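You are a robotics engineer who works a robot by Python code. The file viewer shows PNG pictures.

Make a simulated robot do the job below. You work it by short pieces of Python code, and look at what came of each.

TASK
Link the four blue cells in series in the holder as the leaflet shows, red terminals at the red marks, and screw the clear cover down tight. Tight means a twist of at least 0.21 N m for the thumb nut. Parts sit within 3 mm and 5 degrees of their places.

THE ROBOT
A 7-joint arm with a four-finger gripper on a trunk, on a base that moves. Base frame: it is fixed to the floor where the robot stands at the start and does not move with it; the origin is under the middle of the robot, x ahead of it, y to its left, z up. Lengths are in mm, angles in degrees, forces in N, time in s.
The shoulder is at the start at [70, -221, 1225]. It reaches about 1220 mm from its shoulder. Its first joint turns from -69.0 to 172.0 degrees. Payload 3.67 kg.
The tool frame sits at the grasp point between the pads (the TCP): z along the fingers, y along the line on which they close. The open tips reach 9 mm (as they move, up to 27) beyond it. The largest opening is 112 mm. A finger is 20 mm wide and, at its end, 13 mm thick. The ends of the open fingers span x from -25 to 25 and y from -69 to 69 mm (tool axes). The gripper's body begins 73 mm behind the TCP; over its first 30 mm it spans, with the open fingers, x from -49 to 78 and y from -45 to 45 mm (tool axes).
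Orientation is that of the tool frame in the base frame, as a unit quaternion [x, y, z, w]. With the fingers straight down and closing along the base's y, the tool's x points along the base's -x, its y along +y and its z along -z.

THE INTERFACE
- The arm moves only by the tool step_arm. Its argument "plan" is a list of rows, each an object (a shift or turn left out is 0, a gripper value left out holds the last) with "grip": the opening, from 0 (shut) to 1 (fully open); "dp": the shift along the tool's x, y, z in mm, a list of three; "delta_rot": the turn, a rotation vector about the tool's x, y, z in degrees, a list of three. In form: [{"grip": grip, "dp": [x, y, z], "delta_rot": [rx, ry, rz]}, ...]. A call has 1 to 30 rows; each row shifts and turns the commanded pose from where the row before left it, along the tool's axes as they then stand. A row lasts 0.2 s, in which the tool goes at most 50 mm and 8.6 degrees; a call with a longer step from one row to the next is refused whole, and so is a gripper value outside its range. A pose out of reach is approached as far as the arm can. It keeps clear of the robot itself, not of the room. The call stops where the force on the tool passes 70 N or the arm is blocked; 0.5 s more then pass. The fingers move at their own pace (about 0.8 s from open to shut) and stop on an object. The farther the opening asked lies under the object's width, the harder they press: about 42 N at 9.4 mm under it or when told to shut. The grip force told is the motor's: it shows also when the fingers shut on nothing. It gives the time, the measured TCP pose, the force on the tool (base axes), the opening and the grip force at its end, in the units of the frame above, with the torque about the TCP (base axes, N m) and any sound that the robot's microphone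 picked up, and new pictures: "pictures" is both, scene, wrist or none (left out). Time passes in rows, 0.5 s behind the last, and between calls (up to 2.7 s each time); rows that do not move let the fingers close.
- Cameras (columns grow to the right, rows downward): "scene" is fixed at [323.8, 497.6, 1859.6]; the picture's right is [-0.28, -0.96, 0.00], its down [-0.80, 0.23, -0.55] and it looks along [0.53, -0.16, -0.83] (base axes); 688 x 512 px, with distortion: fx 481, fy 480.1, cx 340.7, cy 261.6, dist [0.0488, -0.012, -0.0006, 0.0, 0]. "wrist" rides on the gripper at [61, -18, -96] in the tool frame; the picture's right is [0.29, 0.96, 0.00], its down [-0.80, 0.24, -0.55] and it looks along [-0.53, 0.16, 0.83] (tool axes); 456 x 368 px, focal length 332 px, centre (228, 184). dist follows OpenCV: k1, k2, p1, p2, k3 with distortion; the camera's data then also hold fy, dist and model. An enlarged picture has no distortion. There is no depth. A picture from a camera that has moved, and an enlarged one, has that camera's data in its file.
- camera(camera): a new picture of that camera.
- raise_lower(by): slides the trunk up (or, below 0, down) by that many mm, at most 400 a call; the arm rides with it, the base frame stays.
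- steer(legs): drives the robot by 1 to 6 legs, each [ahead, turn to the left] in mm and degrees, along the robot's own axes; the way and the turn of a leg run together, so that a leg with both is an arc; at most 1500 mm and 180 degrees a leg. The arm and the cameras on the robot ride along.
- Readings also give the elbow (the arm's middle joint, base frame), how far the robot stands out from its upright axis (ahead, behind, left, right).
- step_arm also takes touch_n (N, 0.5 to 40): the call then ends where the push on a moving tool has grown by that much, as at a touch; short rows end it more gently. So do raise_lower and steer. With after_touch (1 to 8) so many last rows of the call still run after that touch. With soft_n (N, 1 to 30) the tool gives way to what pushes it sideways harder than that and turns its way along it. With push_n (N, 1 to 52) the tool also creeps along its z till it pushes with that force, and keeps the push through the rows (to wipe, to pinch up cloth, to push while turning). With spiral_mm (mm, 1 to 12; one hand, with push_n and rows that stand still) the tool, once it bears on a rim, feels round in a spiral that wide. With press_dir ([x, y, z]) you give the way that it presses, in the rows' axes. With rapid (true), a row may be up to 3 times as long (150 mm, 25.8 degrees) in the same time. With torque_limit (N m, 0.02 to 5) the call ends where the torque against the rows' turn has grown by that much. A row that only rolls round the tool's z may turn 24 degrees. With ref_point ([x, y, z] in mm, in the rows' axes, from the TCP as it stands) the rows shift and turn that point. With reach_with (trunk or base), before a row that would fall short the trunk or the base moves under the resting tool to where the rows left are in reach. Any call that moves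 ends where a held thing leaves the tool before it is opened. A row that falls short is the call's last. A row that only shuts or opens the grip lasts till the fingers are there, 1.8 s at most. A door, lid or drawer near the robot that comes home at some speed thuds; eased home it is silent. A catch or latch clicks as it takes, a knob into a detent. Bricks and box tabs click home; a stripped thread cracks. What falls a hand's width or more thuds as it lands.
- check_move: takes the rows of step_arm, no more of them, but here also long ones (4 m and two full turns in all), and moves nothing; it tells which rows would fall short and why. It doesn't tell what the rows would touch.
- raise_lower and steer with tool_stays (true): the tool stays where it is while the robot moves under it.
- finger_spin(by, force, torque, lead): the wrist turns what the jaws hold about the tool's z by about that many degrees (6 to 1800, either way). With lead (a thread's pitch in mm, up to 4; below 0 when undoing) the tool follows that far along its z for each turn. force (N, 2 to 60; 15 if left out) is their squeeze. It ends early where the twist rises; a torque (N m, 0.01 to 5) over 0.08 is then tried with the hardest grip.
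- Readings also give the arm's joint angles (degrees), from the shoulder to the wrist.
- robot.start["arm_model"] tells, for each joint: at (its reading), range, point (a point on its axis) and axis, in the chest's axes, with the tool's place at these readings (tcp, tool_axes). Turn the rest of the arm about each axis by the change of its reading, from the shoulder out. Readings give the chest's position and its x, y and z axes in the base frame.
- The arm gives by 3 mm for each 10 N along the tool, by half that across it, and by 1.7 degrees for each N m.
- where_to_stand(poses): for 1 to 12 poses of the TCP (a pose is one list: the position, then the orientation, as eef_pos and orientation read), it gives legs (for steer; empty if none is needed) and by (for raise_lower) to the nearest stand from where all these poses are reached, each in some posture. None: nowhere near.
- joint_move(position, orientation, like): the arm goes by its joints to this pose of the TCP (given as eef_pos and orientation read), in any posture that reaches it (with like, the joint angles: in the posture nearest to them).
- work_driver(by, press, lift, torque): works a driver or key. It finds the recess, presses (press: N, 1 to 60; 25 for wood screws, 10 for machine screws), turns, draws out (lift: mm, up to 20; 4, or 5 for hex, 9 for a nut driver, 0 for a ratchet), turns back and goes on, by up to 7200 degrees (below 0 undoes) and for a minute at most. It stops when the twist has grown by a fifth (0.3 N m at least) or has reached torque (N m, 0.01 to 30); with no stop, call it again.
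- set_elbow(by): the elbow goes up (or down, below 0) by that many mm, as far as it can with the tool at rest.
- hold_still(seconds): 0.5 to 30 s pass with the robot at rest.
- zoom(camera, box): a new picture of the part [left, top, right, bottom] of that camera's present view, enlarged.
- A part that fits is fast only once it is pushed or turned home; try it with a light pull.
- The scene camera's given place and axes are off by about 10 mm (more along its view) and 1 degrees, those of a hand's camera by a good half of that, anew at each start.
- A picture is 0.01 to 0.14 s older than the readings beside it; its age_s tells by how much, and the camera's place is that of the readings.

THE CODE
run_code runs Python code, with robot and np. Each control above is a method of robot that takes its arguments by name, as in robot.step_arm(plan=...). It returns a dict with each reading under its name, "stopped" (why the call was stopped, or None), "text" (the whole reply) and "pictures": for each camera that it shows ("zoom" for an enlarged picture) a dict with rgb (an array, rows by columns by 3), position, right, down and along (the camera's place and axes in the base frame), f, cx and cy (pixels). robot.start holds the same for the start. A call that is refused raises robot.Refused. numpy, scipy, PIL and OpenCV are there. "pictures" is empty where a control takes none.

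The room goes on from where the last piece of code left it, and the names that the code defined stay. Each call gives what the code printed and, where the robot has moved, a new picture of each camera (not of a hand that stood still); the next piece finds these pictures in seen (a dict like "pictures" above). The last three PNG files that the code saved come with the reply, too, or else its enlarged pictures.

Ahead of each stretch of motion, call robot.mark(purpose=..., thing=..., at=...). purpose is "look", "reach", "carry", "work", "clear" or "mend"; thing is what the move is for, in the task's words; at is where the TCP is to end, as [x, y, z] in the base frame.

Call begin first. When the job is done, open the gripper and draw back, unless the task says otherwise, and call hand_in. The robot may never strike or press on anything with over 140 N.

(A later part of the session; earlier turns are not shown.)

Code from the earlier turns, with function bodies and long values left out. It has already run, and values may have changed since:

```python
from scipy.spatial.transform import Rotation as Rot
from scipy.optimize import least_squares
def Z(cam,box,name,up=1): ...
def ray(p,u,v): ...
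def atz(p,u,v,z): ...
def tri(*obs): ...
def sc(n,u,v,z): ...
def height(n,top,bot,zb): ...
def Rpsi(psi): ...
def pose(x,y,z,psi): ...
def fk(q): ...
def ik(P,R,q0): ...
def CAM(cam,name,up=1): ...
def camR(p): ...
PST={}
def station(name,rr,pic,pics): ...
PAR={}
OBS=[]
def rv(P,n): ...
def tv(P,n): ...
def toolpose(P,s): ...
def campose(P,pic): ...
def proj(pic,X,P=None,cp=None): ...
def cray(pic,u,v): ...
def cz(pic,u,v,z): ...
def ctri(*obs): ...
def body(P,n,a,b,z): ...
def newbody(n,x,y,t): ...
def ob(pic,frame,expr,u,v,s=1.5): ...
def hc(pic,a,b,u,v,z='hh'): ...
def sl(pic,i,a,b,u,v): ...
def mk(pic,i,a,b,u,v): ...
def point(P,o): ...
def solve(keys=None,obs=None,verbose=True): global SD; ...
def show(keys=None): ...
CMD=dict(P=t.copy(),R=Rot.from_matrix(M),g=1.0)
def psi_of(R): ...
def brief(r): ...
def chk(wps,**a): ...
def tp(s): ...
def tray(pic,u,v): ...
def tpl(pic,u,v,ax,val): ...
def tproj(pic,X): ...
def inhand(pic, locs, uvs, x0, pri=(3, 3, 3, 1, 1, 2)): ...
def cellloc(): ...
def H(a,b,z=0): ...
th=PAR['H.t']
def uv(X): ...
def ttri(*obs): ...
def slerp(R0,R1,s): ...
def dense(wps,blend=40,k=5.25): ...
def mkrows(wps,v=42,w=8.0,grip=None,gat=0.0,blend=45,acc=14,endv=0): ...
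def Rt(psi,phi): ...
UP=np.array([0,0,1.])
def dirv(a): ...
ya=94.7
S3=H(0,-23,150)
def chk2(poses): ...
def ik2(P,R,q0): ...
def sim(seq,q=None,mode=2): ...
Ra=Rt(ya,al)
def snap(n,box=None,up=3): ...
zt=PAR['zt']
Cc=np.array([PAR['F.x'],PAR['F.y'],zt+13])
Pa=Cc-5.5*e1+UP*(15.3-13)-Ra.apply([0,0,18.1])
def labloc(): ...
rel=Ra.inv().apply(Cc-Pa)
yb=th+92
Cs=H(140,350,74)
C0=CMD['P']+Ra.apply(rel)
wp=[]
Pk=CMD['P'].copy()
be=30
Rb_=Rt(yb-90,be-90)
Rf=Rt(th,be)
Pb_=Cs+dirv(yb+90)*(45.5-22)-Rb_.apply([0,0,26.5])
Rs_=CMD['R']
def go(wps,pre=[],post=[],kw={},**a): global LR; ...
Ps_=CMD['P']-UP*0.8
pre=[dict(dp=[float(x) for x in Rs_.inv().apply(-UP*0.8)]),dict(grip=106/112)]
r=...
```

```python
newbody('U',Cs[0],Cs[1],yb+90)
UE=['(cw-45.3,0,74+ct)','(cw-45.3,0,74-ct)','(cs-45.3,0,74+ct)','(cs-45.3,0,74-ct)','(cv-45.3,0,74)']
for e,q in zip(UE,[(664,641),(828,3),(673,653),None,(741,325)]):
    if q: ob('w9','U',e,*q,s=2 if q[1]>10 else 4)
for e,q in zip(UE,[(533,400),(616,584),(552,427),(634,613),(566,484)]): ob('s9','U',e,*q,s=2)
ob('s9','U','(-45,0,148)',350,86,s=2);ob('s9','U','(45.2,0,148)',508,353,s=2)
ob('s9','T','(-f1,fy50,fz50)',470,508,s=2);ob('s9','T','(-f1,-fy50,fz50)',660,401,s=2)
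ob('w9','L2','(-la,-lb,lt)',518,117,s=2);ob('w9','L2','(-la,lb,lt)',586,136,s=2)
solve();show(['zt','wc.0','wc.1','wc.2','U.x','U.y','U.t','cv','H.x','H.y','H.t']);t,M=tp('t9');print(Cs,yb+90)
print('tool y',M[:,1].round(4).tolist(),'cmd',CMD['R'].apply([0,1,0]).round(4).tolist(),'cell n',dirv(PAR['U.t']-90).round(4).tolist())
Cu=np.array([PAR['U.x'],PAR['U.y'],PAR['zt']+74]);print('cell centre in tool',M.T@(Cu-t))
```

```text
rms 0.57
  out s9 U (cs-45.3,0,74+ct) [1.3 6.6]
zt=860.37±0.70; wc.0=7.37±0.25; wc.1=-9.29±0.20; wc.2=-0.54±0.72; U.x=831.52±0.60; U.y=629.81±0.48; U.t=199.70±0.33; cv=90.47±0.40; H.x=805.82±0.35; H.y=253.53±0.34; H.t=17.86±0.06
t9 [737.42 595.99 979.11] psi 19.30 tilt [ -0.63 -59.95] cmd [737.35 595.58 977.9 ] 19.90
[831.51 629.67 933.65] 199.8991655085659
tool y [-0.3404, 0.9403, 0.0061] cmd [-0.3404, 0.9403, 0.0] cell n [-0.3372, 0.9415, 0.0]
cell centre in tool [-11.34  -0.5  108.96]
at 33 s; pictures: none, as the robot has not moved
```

```python
zt=PAR['zt']
Pb_=Cu+dirv(yb+90)*(45.5-23)-Rb_.apply([0,0,26.5])
robot.mark(purpose='mend',thing='fallen blue cell',at=[float(x) for x in Pb_])
r=go([(Pb_,Rb_)],v=22,acc=8,post=[dict(grip=14.5/112),{},{}])
if not r['stopped'] and r['gripper_force']>30:
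    CAM('wrist','w10pre',3)
    r=go([(Pb_+UP*13,Rb_)],v=6,acc=4,post=[{},{},{}])
snap(10,[170,280,290,395])
```

```text
stop: None | pos [788.6, 615.8, 949.2] psi 19.39 tilt [ -0.47 -60.  ] | cmd [788.79 614.34 947.62] | F [-0.1, 0.7, -0.2] M [0.06, -0.23, -0.01] | w 26.9 42.2 | q [118.5, -5.7, 38.9, 107.2, -126.5, -72.9, 145.0]
   > mean force: [-0.1, 0.18, 0.48]
   > joints allow a turn about the tool's z of: [70.0, -70.0]
stop: None | pos [788.8, 613.8, 961.6] psi 19.50 tilt [ -0.29 -59.98] | cmd [788.79 614.34 960.62] | F [0.1, -0.4, -7.4] M [-0.1, 0.28, 0.0] | w 26.9 41.6 | q [119.8, -5.4, 39.4, 107.7, -125.5, -72.7, 144.2]
   > mean force: [0.57, -0.04, -6.82]
   > joints allow a turn about the tool's z of: [70.0, -70.0]
cam-derived [788.86 614.77 961.87]
at 37 s; pictures: scene, wrist, w10pre.png, w10.png, s10.png
```

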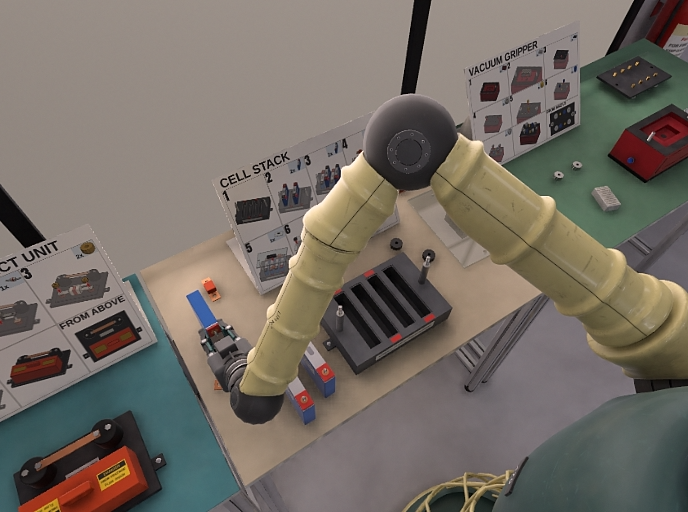

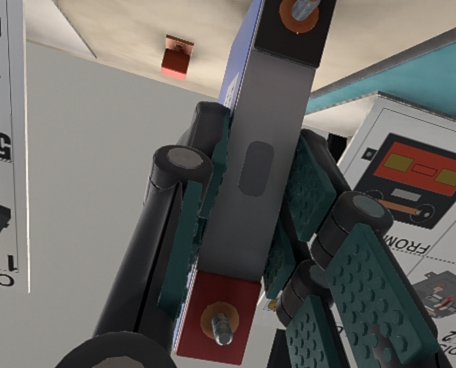

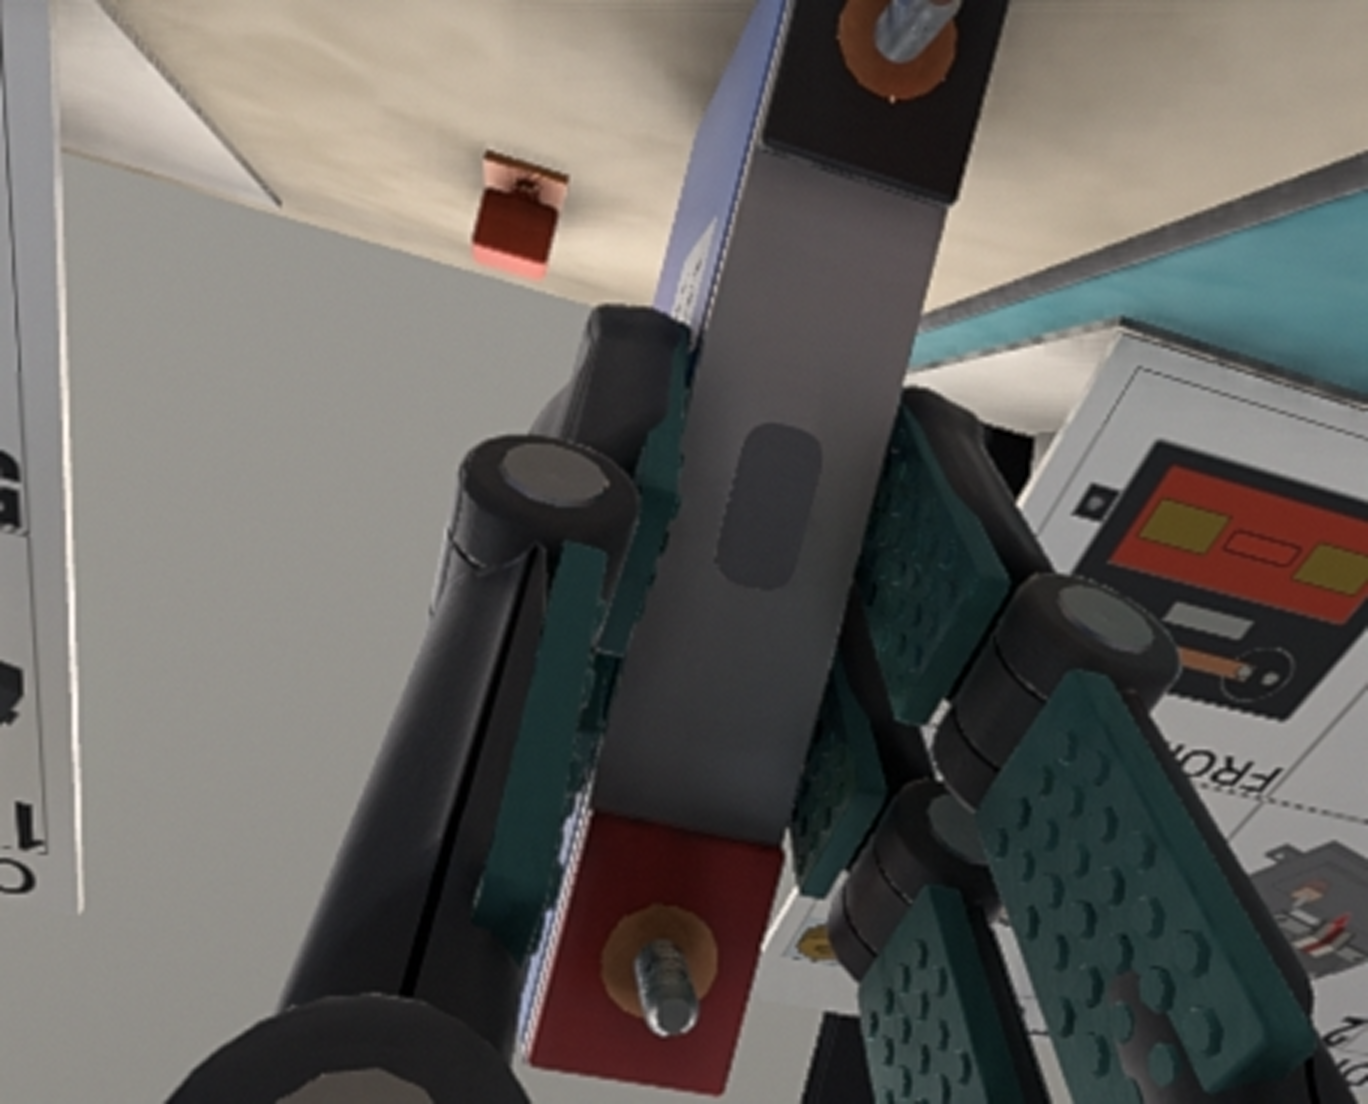

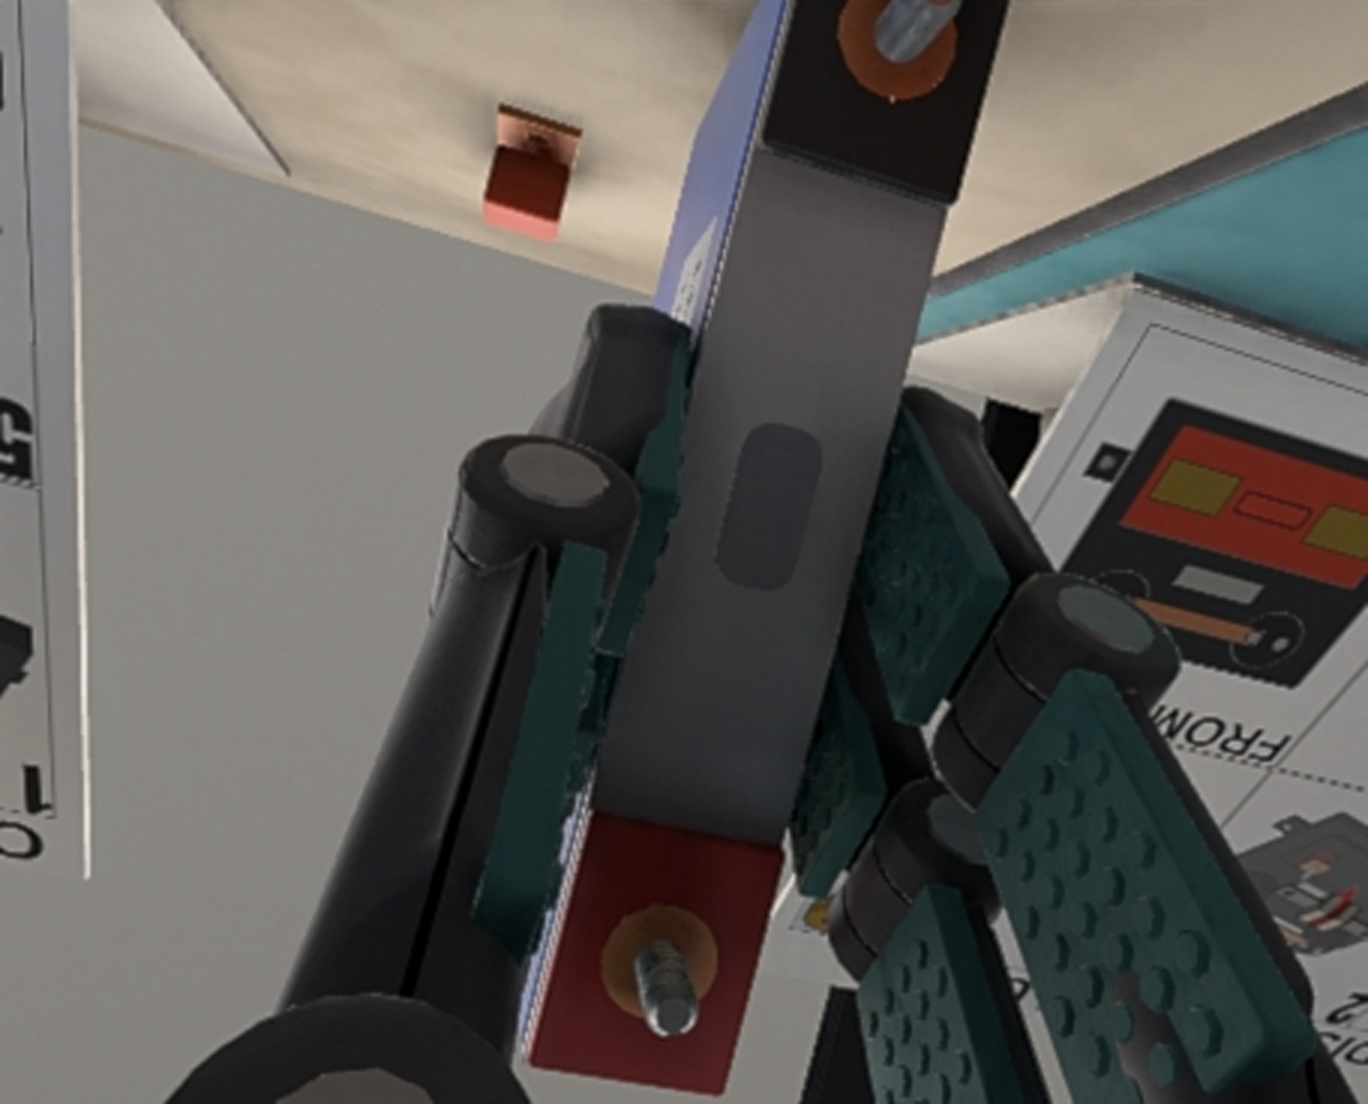

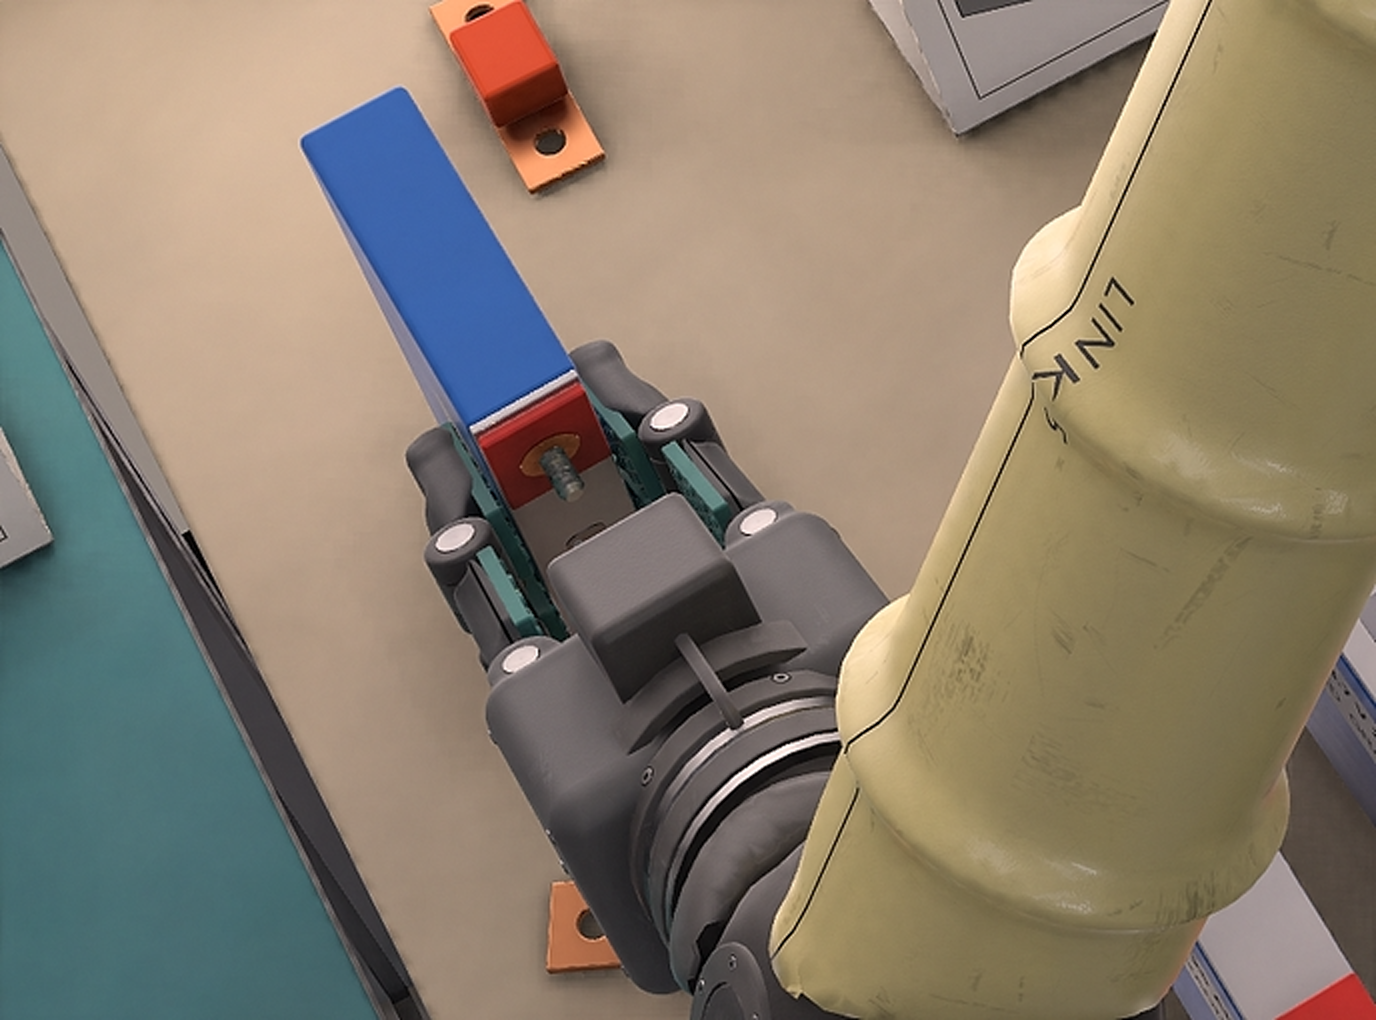

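```python
v0=Rb_.inv().apply(Cu+dirv(yb+90)*45.2-Pb_);print(v0)
x=inhand('w10',[cellloc()[i] for i in (0,1,2,4)],[(659,963),(897,38),(673,1016),(768,505)],[*v0,0,-30,0],pri=(2,2,2,0.7,0.4,0.7))
rel=x[:3]+Rot.from_euler('y',-30,degrees=True).apply([0,0,45.2])
th=PAR['H.t'];Rf=Rt(th,30)
def cw(c,R): return (c-R.apply(rel),R)
wp=[cw(H(140,350,103),Rt(yb-90,-35)),cw(H(140,340,103),Rt(th+1,0)),cw(H(139,305,103),Rf),cw(H(138,130,116),Rf),cw(H(0,-23,116),Rf),cw(H(0,-23,106),Rf)]
chk(wp,v=28,w=5.5,acc=8,blend=[40,40,40,50,25])
robot.mark(purpose='carry',thing='first blue cell',at=[float(a) for a in cw(H(0,-23,55),Rf)[0]])
rows,_,_=mkrows(wp,v=36,w=6.5,acc=10,blend=[40,40,40,50,25]);print(len(rows))
r=go(wp,v=36,w=7,acc=10,blend=[40,40,40,50,25])
snap(11,[310,235,440,365])
```

```text
[11.35 -0.    6.84]
inhand [ 12.16   0.01   7.37   0.42 -30.34  -0.19] res [ 0.1  0.2 -0.  -0.6 -0.3 -0.7  0.3  1.2]
33 every row is in reach
28
stop: None | pos [825.2, 235.0, 1011.3] psi 18.28 tilt [-0.29 29.52] | cmd [ 826.41  235.99 1011.87] | F [0.4, -0.2, -7.0] M [0.05, -0.07, -0.02] | w 26.6 41.7 | q [113.4, 56.1, 58.4, 114.4, -54.4, -83.6, 68.2]
   > joints allow a turn about the tool's z of: [180.0, -250.0]
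cam-derived [ 826.16  236.48 1011.9 ]
at 43 s; pictures: scene, wrist, w11.png, s11.png
```

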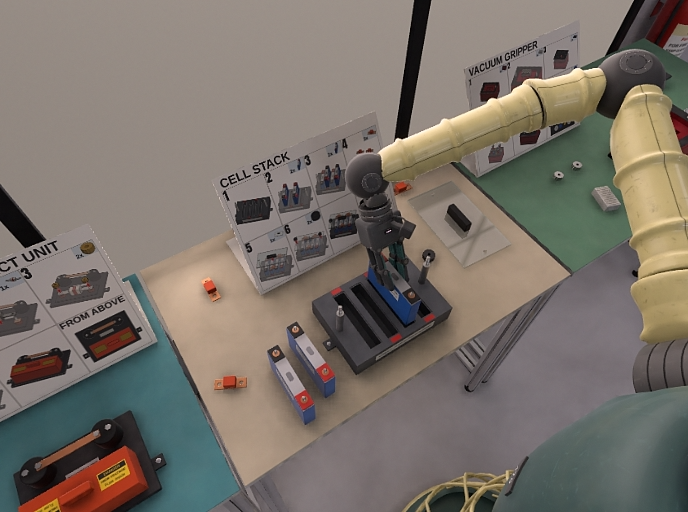

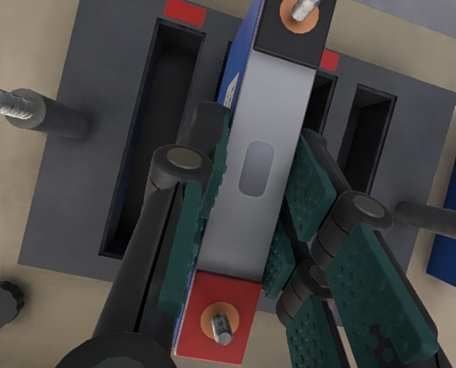

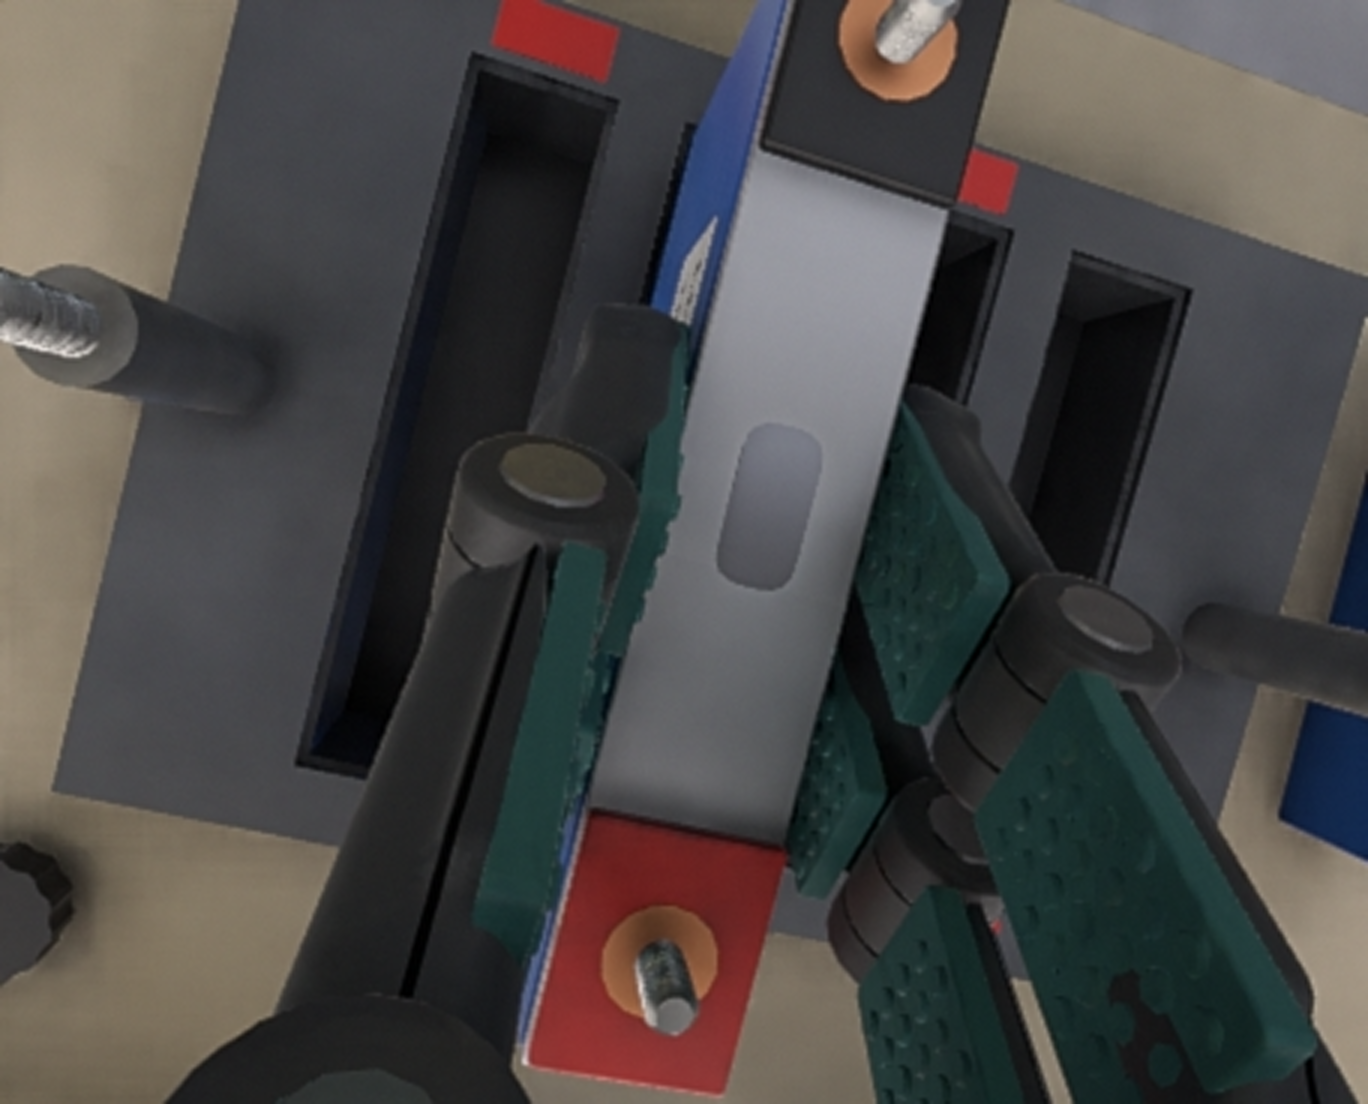

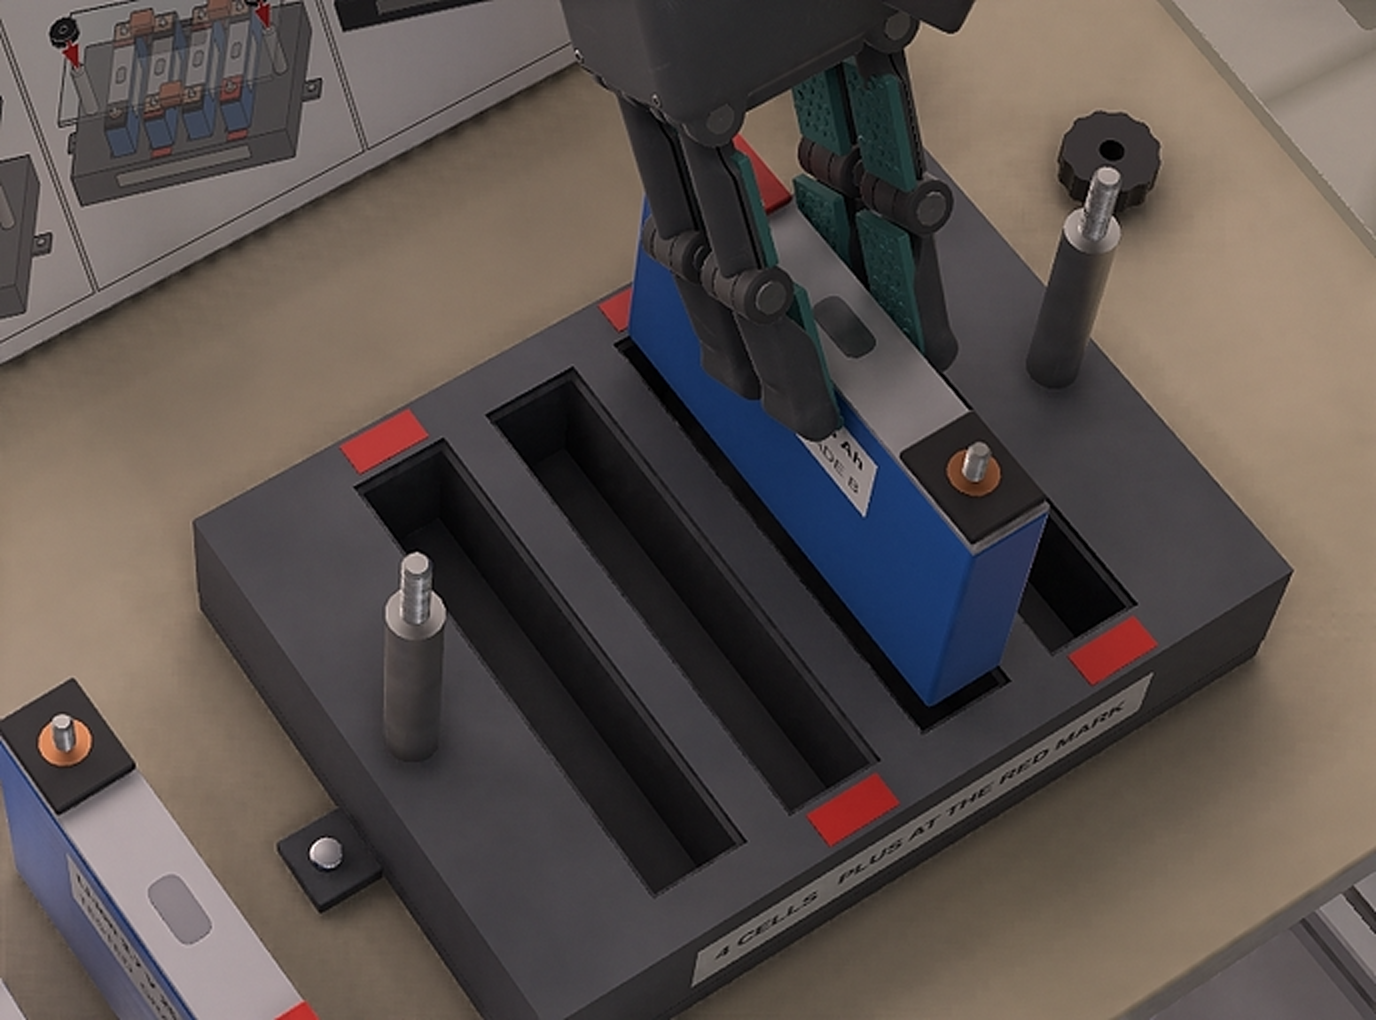

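```python
sl('w11',4,-1,-1,472,53);sl('w11',4,-1,1,620,99);sl('w11',4,1,-1,295,766);hc('w11',1,-1,53,790);sl('w11',2,-1,1,1014,229);sl('w11',1,-1,-1,1072,251);sl('w11',1,-1,1,1193,289)
mk('w11',4,0,-1,491,45);mk('w11',4,0,1,609,82);mk('w11',2,0,1,1006,214);mk('w11',2,1,1,1020,164)
def local(st):
    solve([f'{st}.{i}' for i in range(6)],[o for o in OBS if PST.get(o[0])==st]);return tp(st)
solve();tp('t11');show(['zt','wc.0','wc.1','wc.2','H.x','H.y','H.t','hh','cv','cw','cs'])
def freefit(obs,x0,pri=(4,4,4,1,1,1)):
    # pose in holder frame: a,b,height, rot about a,b,z
    x0=np.array(x0,float)
    def f(x):
        R=Rot.from_rotvec(x[3:],degrees=True);out=[]
        for pic,loc,q,s in obs: out.append((proj(pic,H(*(x[:3]+R.apply(loc))))-q)/s)
        return np.r_[np.concatenate(out),(x-x0)/np.array(pri)]
    s=least_squares(f,x0);print('pose a,b,h,ra,rb,rz',s.x,'sd',np.sqrt(np.diag(np.linalg.inv(s.jac.T@s.jac))),'\n res',s.fun[:-6].round(1));return s.x
L=cellloc()
o=[('w11',L[0],(659,963),1.5),('w11',L[1],(898,38),2),('w11',L[2],(674,1016),1.5),('w11',L[4],(769,505),1.5),('s11',L[1],(973,473),1.5),('s11',L[3],(978,450),1.5),('s11',L[4],(843,327),1.5),('s11',(-73.5,12.8,-90),(931,707),2),('s11',(-73.5,-12.8,-90),(1000,667),2),('s11',(73.5,12.8,-90),(628,333),2),('w11',(-73.5,-12.8,-90),(698,130),3)]
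x=freefit(o,[0,-23,151,0,0,0]);Rc=Rot.from_rotvec(x[3:],degrees=True)
print('bottom ends',x[:3]+Rc.apply([[-74,0,-90.5],[74,0,-90.5]]))
print('slot floor',ctri(('w11',487,137),('w1_a',742,262)),[ (uv(cz('s11',565,452,zt+h)),h) for h in (6,9,12)])
```

```text
rms 0.58
  out s9 U (cs-45.3,0,74+ct) [1.4 6.6]
t11 [ 826.18  235.85 1011.36] psi 18.18 tilt [-0.35 29.58] cmd [ 826.41  235.99 1011.87] 17.86
zt=860.60±0.67; wc.0=7.38±0.25; wc.1=-9.29±0.20; wc.2=-0.77±0.68; H.x=805.72±0.32; H.y=253.55±0.31; H.t=17.87±0.06; hh=52.27±0.39; cv=90.48±0.40; cw=94.35±0.37; cs=105.95±0.38
pose a,b,h,ra,rb,rz [ -0.   -22.9  150.33  -0.15  -0.37   0.36] sd [0.11 0.09 0.2  0.2  0.16 0.11] 
 res [ 0.6 -0.8  0.8  0.  -0.5 -1.6  0.5  1.8  0.3 -0.9  1.2 -0.5  0.4 -0.1 -1.2 -0.   0.4 -2.2 -0.4 -1.   0.2  0.1]
bottom ends [[-73.41 -23.58  59.35]
 [ 74.58 -22.67  60.31]]
slot floor (array([763.17, 155.32, 881.23]), [1.34, 1.34]) [(array([74.9 ,  8.65]), 6), (array([73.5 ,  9.77]), 9), (array([72.11, 10.89]), 12)]
at 43 s; pictures: none, as the robot has not moved
```

```python
RH=Rot.from_euler('z',PAR['H.t'],degrees=True)
def corrected(x,goal):
    dR=RH*Rot.from_rotvec(x[3:],degrees=True).inv()*RH.inv()
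    return H(*goal)+dR.apply(CMD['P']-H(*x[:3])),dR*CMD['R']
def lower(P1,R1,steps,touch,lead=1):
    global LR
    rows=[dict(dp=[float(a) for a in CMD['R'].inv().apply(P1-CMD['P'])/lead],delta_rot=[float(a) for a in (CMD['R'].inv()*R1).as_rotvec(degrees=True)/lead])]*lead
    rows=rows+[dict(dp=[float(a) for a in R1.inv().apply(-UP*s)]) for s in steps]
    r=robot.step_arm(plan=rows,touch_n=touch);LR=r
    CMD['R']=R1;CMD['P']=np.array([P1[0],P1[1],r['eef_pos'][2]]) if r['stopped'] else P1-UP*sum(steps)
    brief(r);return r
P1,R1_=corrected(x,[0,-23,x[2]-3])
r=lower(P1,R1_,[4,4,4,5,5,5,5,5,4,3,2,2,2,2,2],9)
snap(12,[310,235,440,365])
```

```text
stop: stopped in row 16: the force on the tool changed by as much as was asked; the commanded pose now lies on the row's line, as far along as the tool got | pos [826.3, 236.7, 960.7] psi 17.58 tilt [-0.3  29.97] | cmd [826.47 235.81 960.7 ] | F [-1.6, -0.5, -3.6] M [0.0, -0.25, -0.02] | w 26.6 42.0 | q [109.7, 55.3, 56.6, 113.5, -56.8, -79.9, 67.1]
   > joints allow a turn about the tool's z of: [190.0, -250.0]
   > stopped in row 16: the force on the tool changed by as much as was asked; the commanded pose now lies on the row's line, as far along as the tool got
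cam-derived [826.86 235.72 962.16]
at 46 s; pictures: scene, wrist, w12.png, s12.png
```

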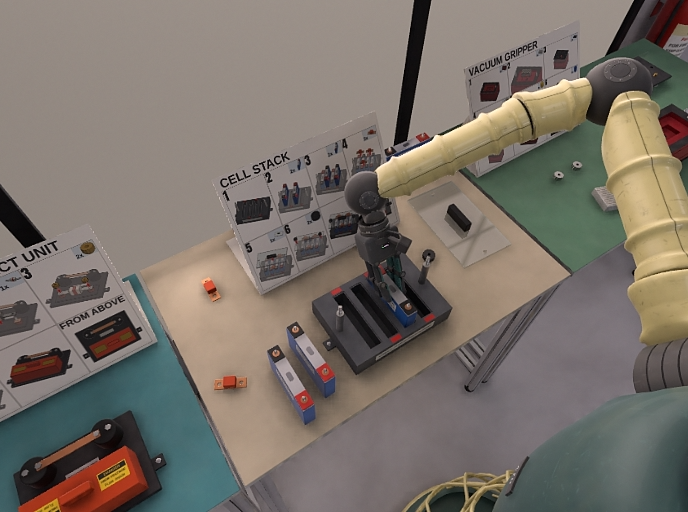

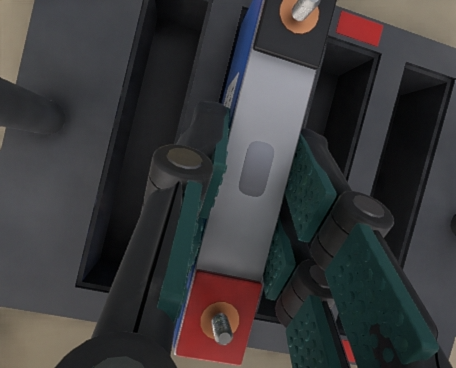

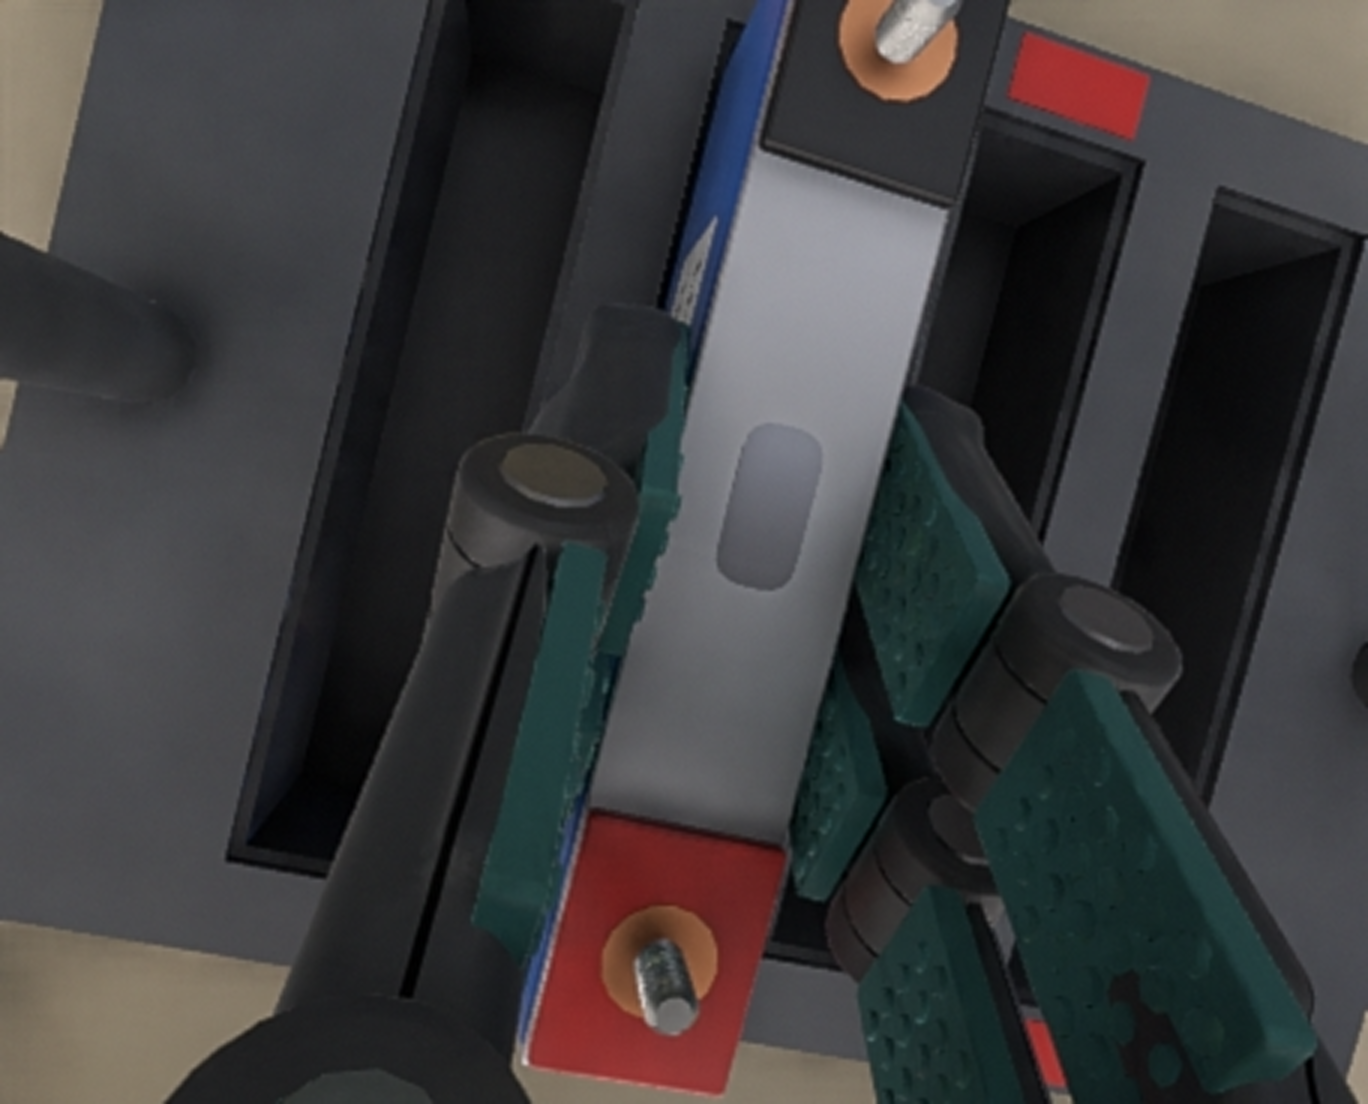

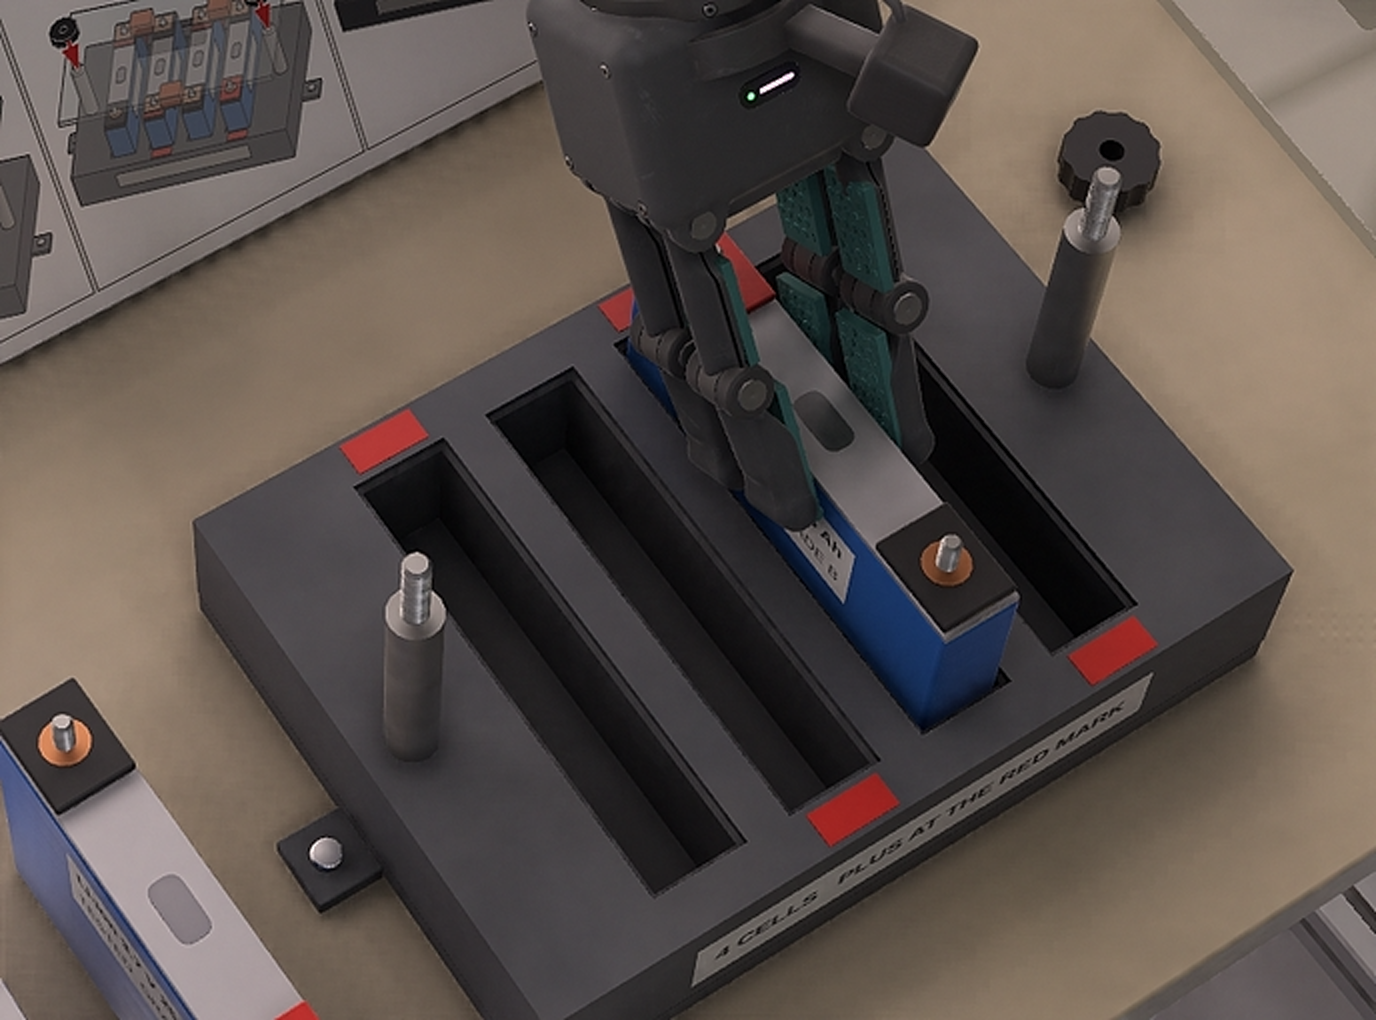

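```python
print(LR['elbow'],uv(LR['elbow']))
o1,d1=cray('s_far',590,200);o2,d2=cray('w_far',70,600)
tt=np.linalg.solve(np.array([d1[:2],-d2[:2]]).T,(o2-o1)[:2]);print('post',uv(o1+tt[0]*d1))
print('nbr leaflet',uv(cz('s_cov',428,38,zt)))
zt=PAR['zt'];PD=np.array([PAR['D.x'],PAR['D.y'],zt+90.5]);pd=PAR['D.t']
Ph=CMD['P'].copy()
wp=[(Ph+UP*95,Rf),(H(170,-270,225),Rpsi(-45)),(PD+UP*115,Rpsi(pd)),(PD+UP*75,Rpsi(pd))]
sim(wp+[(PD,Rpsi(pd)),(H(170,-270,270),Rpsi(-45)),(H(0,69,260),Rpsi(th)),(H(0,69,100),Rpsi(th))]);chk2(wp+[(PD,Rpsi(pd))])
```

```text
[915.7, -185.2, 1315.8] [ -29.96 -451.33]
post [ 497.23 -443.14]
nbr leaflet [ 214.68 -497.5 ]
[116.  56.  60. 114. -51. -87.  69.] max q6 -81 wrist [125. -23.] 387 elbow [ -46. -462.] 488
[132.  78.  52. 109. -81. -90. 111.] max q6 -87 wrist [ 170. -270.] 446 elbow [-177. -603.] 440
[121.  63.  51.  75. -74. -83. 117.] max q6 -83 wrist [ 360. -336.] 427 elbow [ -84. -515.] 477
[118.  63.  50.  75. -74. -79. 118.] max q6 -79 wrist [ 360. -336.] 387 elbow [ -81. -514.] 465
[112.  63.  49.  75. -74. -73. 117.] max q6 -73 wrist [ 360. -336.] 312 elbow [ -70. -509.] 442
[135.  77.  53. 107. -79. -94. 111.] max q6 -74 wrist [ 170. -270.] 492 elbow [-177. -601.] 451
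[125.  47.  63. 124. -70. -78.  89.] max q6 -78 wrist [-0. 69.] 482 elbow [ -40. -403.] 568
[114.  46.  56. 126. -85. -67.  94.] max q6 -67 wrist [-0. 69.] 322 elbow [  -2. -377.] 503
every row is in reach
at 46 s; pictures: scene, wrist
```

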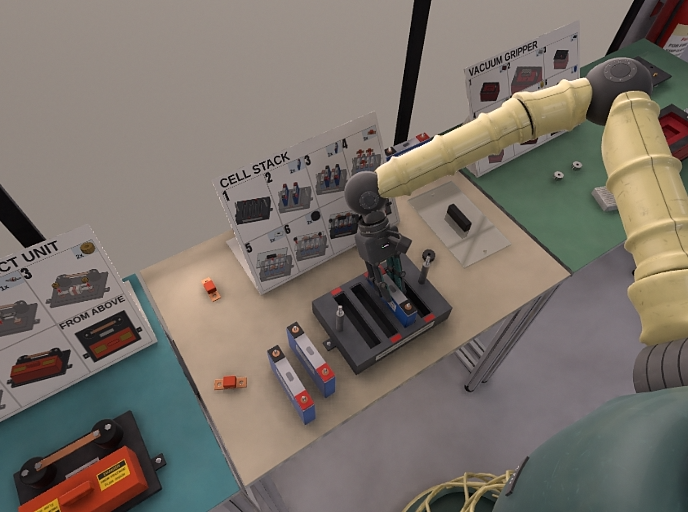

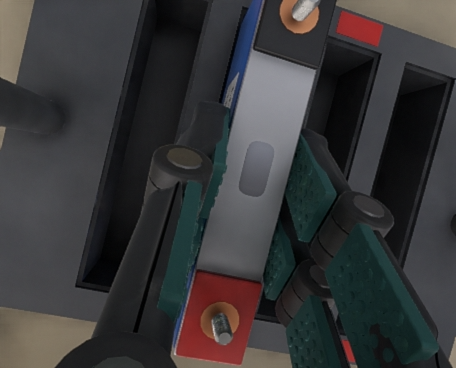

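```python
def fl(P): return [round(float(a),1) for a in P]
def flow(wps,split,m1,m2,pre=[],post=[],**a):
    # one path, with the mark changed after `split` rows
    global LR
    rows,P,R=mkrows(wps,**a)
    robot.mark(**m1);r=robot.step_arm(plan=pre+rows[:split])
    if not r['stopped']:
        robot.mark(**m2);rest=rows[split:]+post
        for i in range(0,len(rest),30):
            r=robot.step_arm(plan=rest[i:i+30])
            if r['stopped']:break
    if r['stopped']: CMD['P']=np.array(r['eef_pos']);CMD['R']=Rot.from_quat(r['orientation'])
    else: CMD['P']=P;CMD['R']=R
    LR=r;brief(r);return r
def release(w,thing,down=0.8):
    global LR
    robot.mark(purpose='clear',thing=thing,at=fl(CMD['P']))
    rows=([dict(dp=[float(a) for a in CMD['R'].inv().apply(-UP*down)])] if down else [])+[dict(grip=w/112)]
    LR=robot.step_arm(plan=rows);CMD['P']=CMD['P']-UP*down;brief(LR);return LR
release(48,'first blue cell',0)
robot.mark(purpose='reach',thing='second blue cell',at=fl(PD))
r=go(wp,blend=[35,60,25])
snap(13,[370,90,470,200])
```

```text
stop: None | pos [825.9, 237.0, 960.2] psi 17.82 tilt [-0.66 30.4 ] | cmd [826.47 235.81 960.7 ] | F [0.3, -0.6, 0.2] M [-0.01, -0.01, -0.03] | w 48.3 0.0 | q [109.6, 55.3, 56.6, 113.4, -56.5, -79.8, 66.8]
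   > mean force: [-0.13, -0.15, -1.4]
   > joints allow a turn about the tool's z of: [190.0, -250.0]
stop: None | pos [1250.9, 43.4, 1024.9] psi -73.33 tilt [0.07 0.09] | cmd [1251.     44.28 1026.1 ] | F [-0.6, 0.2, 0.8] M [0.0, -0.01, 0.0] | w 48.3 0.1 | q [117.7, 63.4, 50.6, 75.1, -74.4, -79.7, 117.5]
   > joints allow a turn about the tool's z of: [50.0, -290.0]
cam-derived [1251.42   43.89 1026.03]
at 51 s; pictures: scene, wrist, w13.png, s13.png
```

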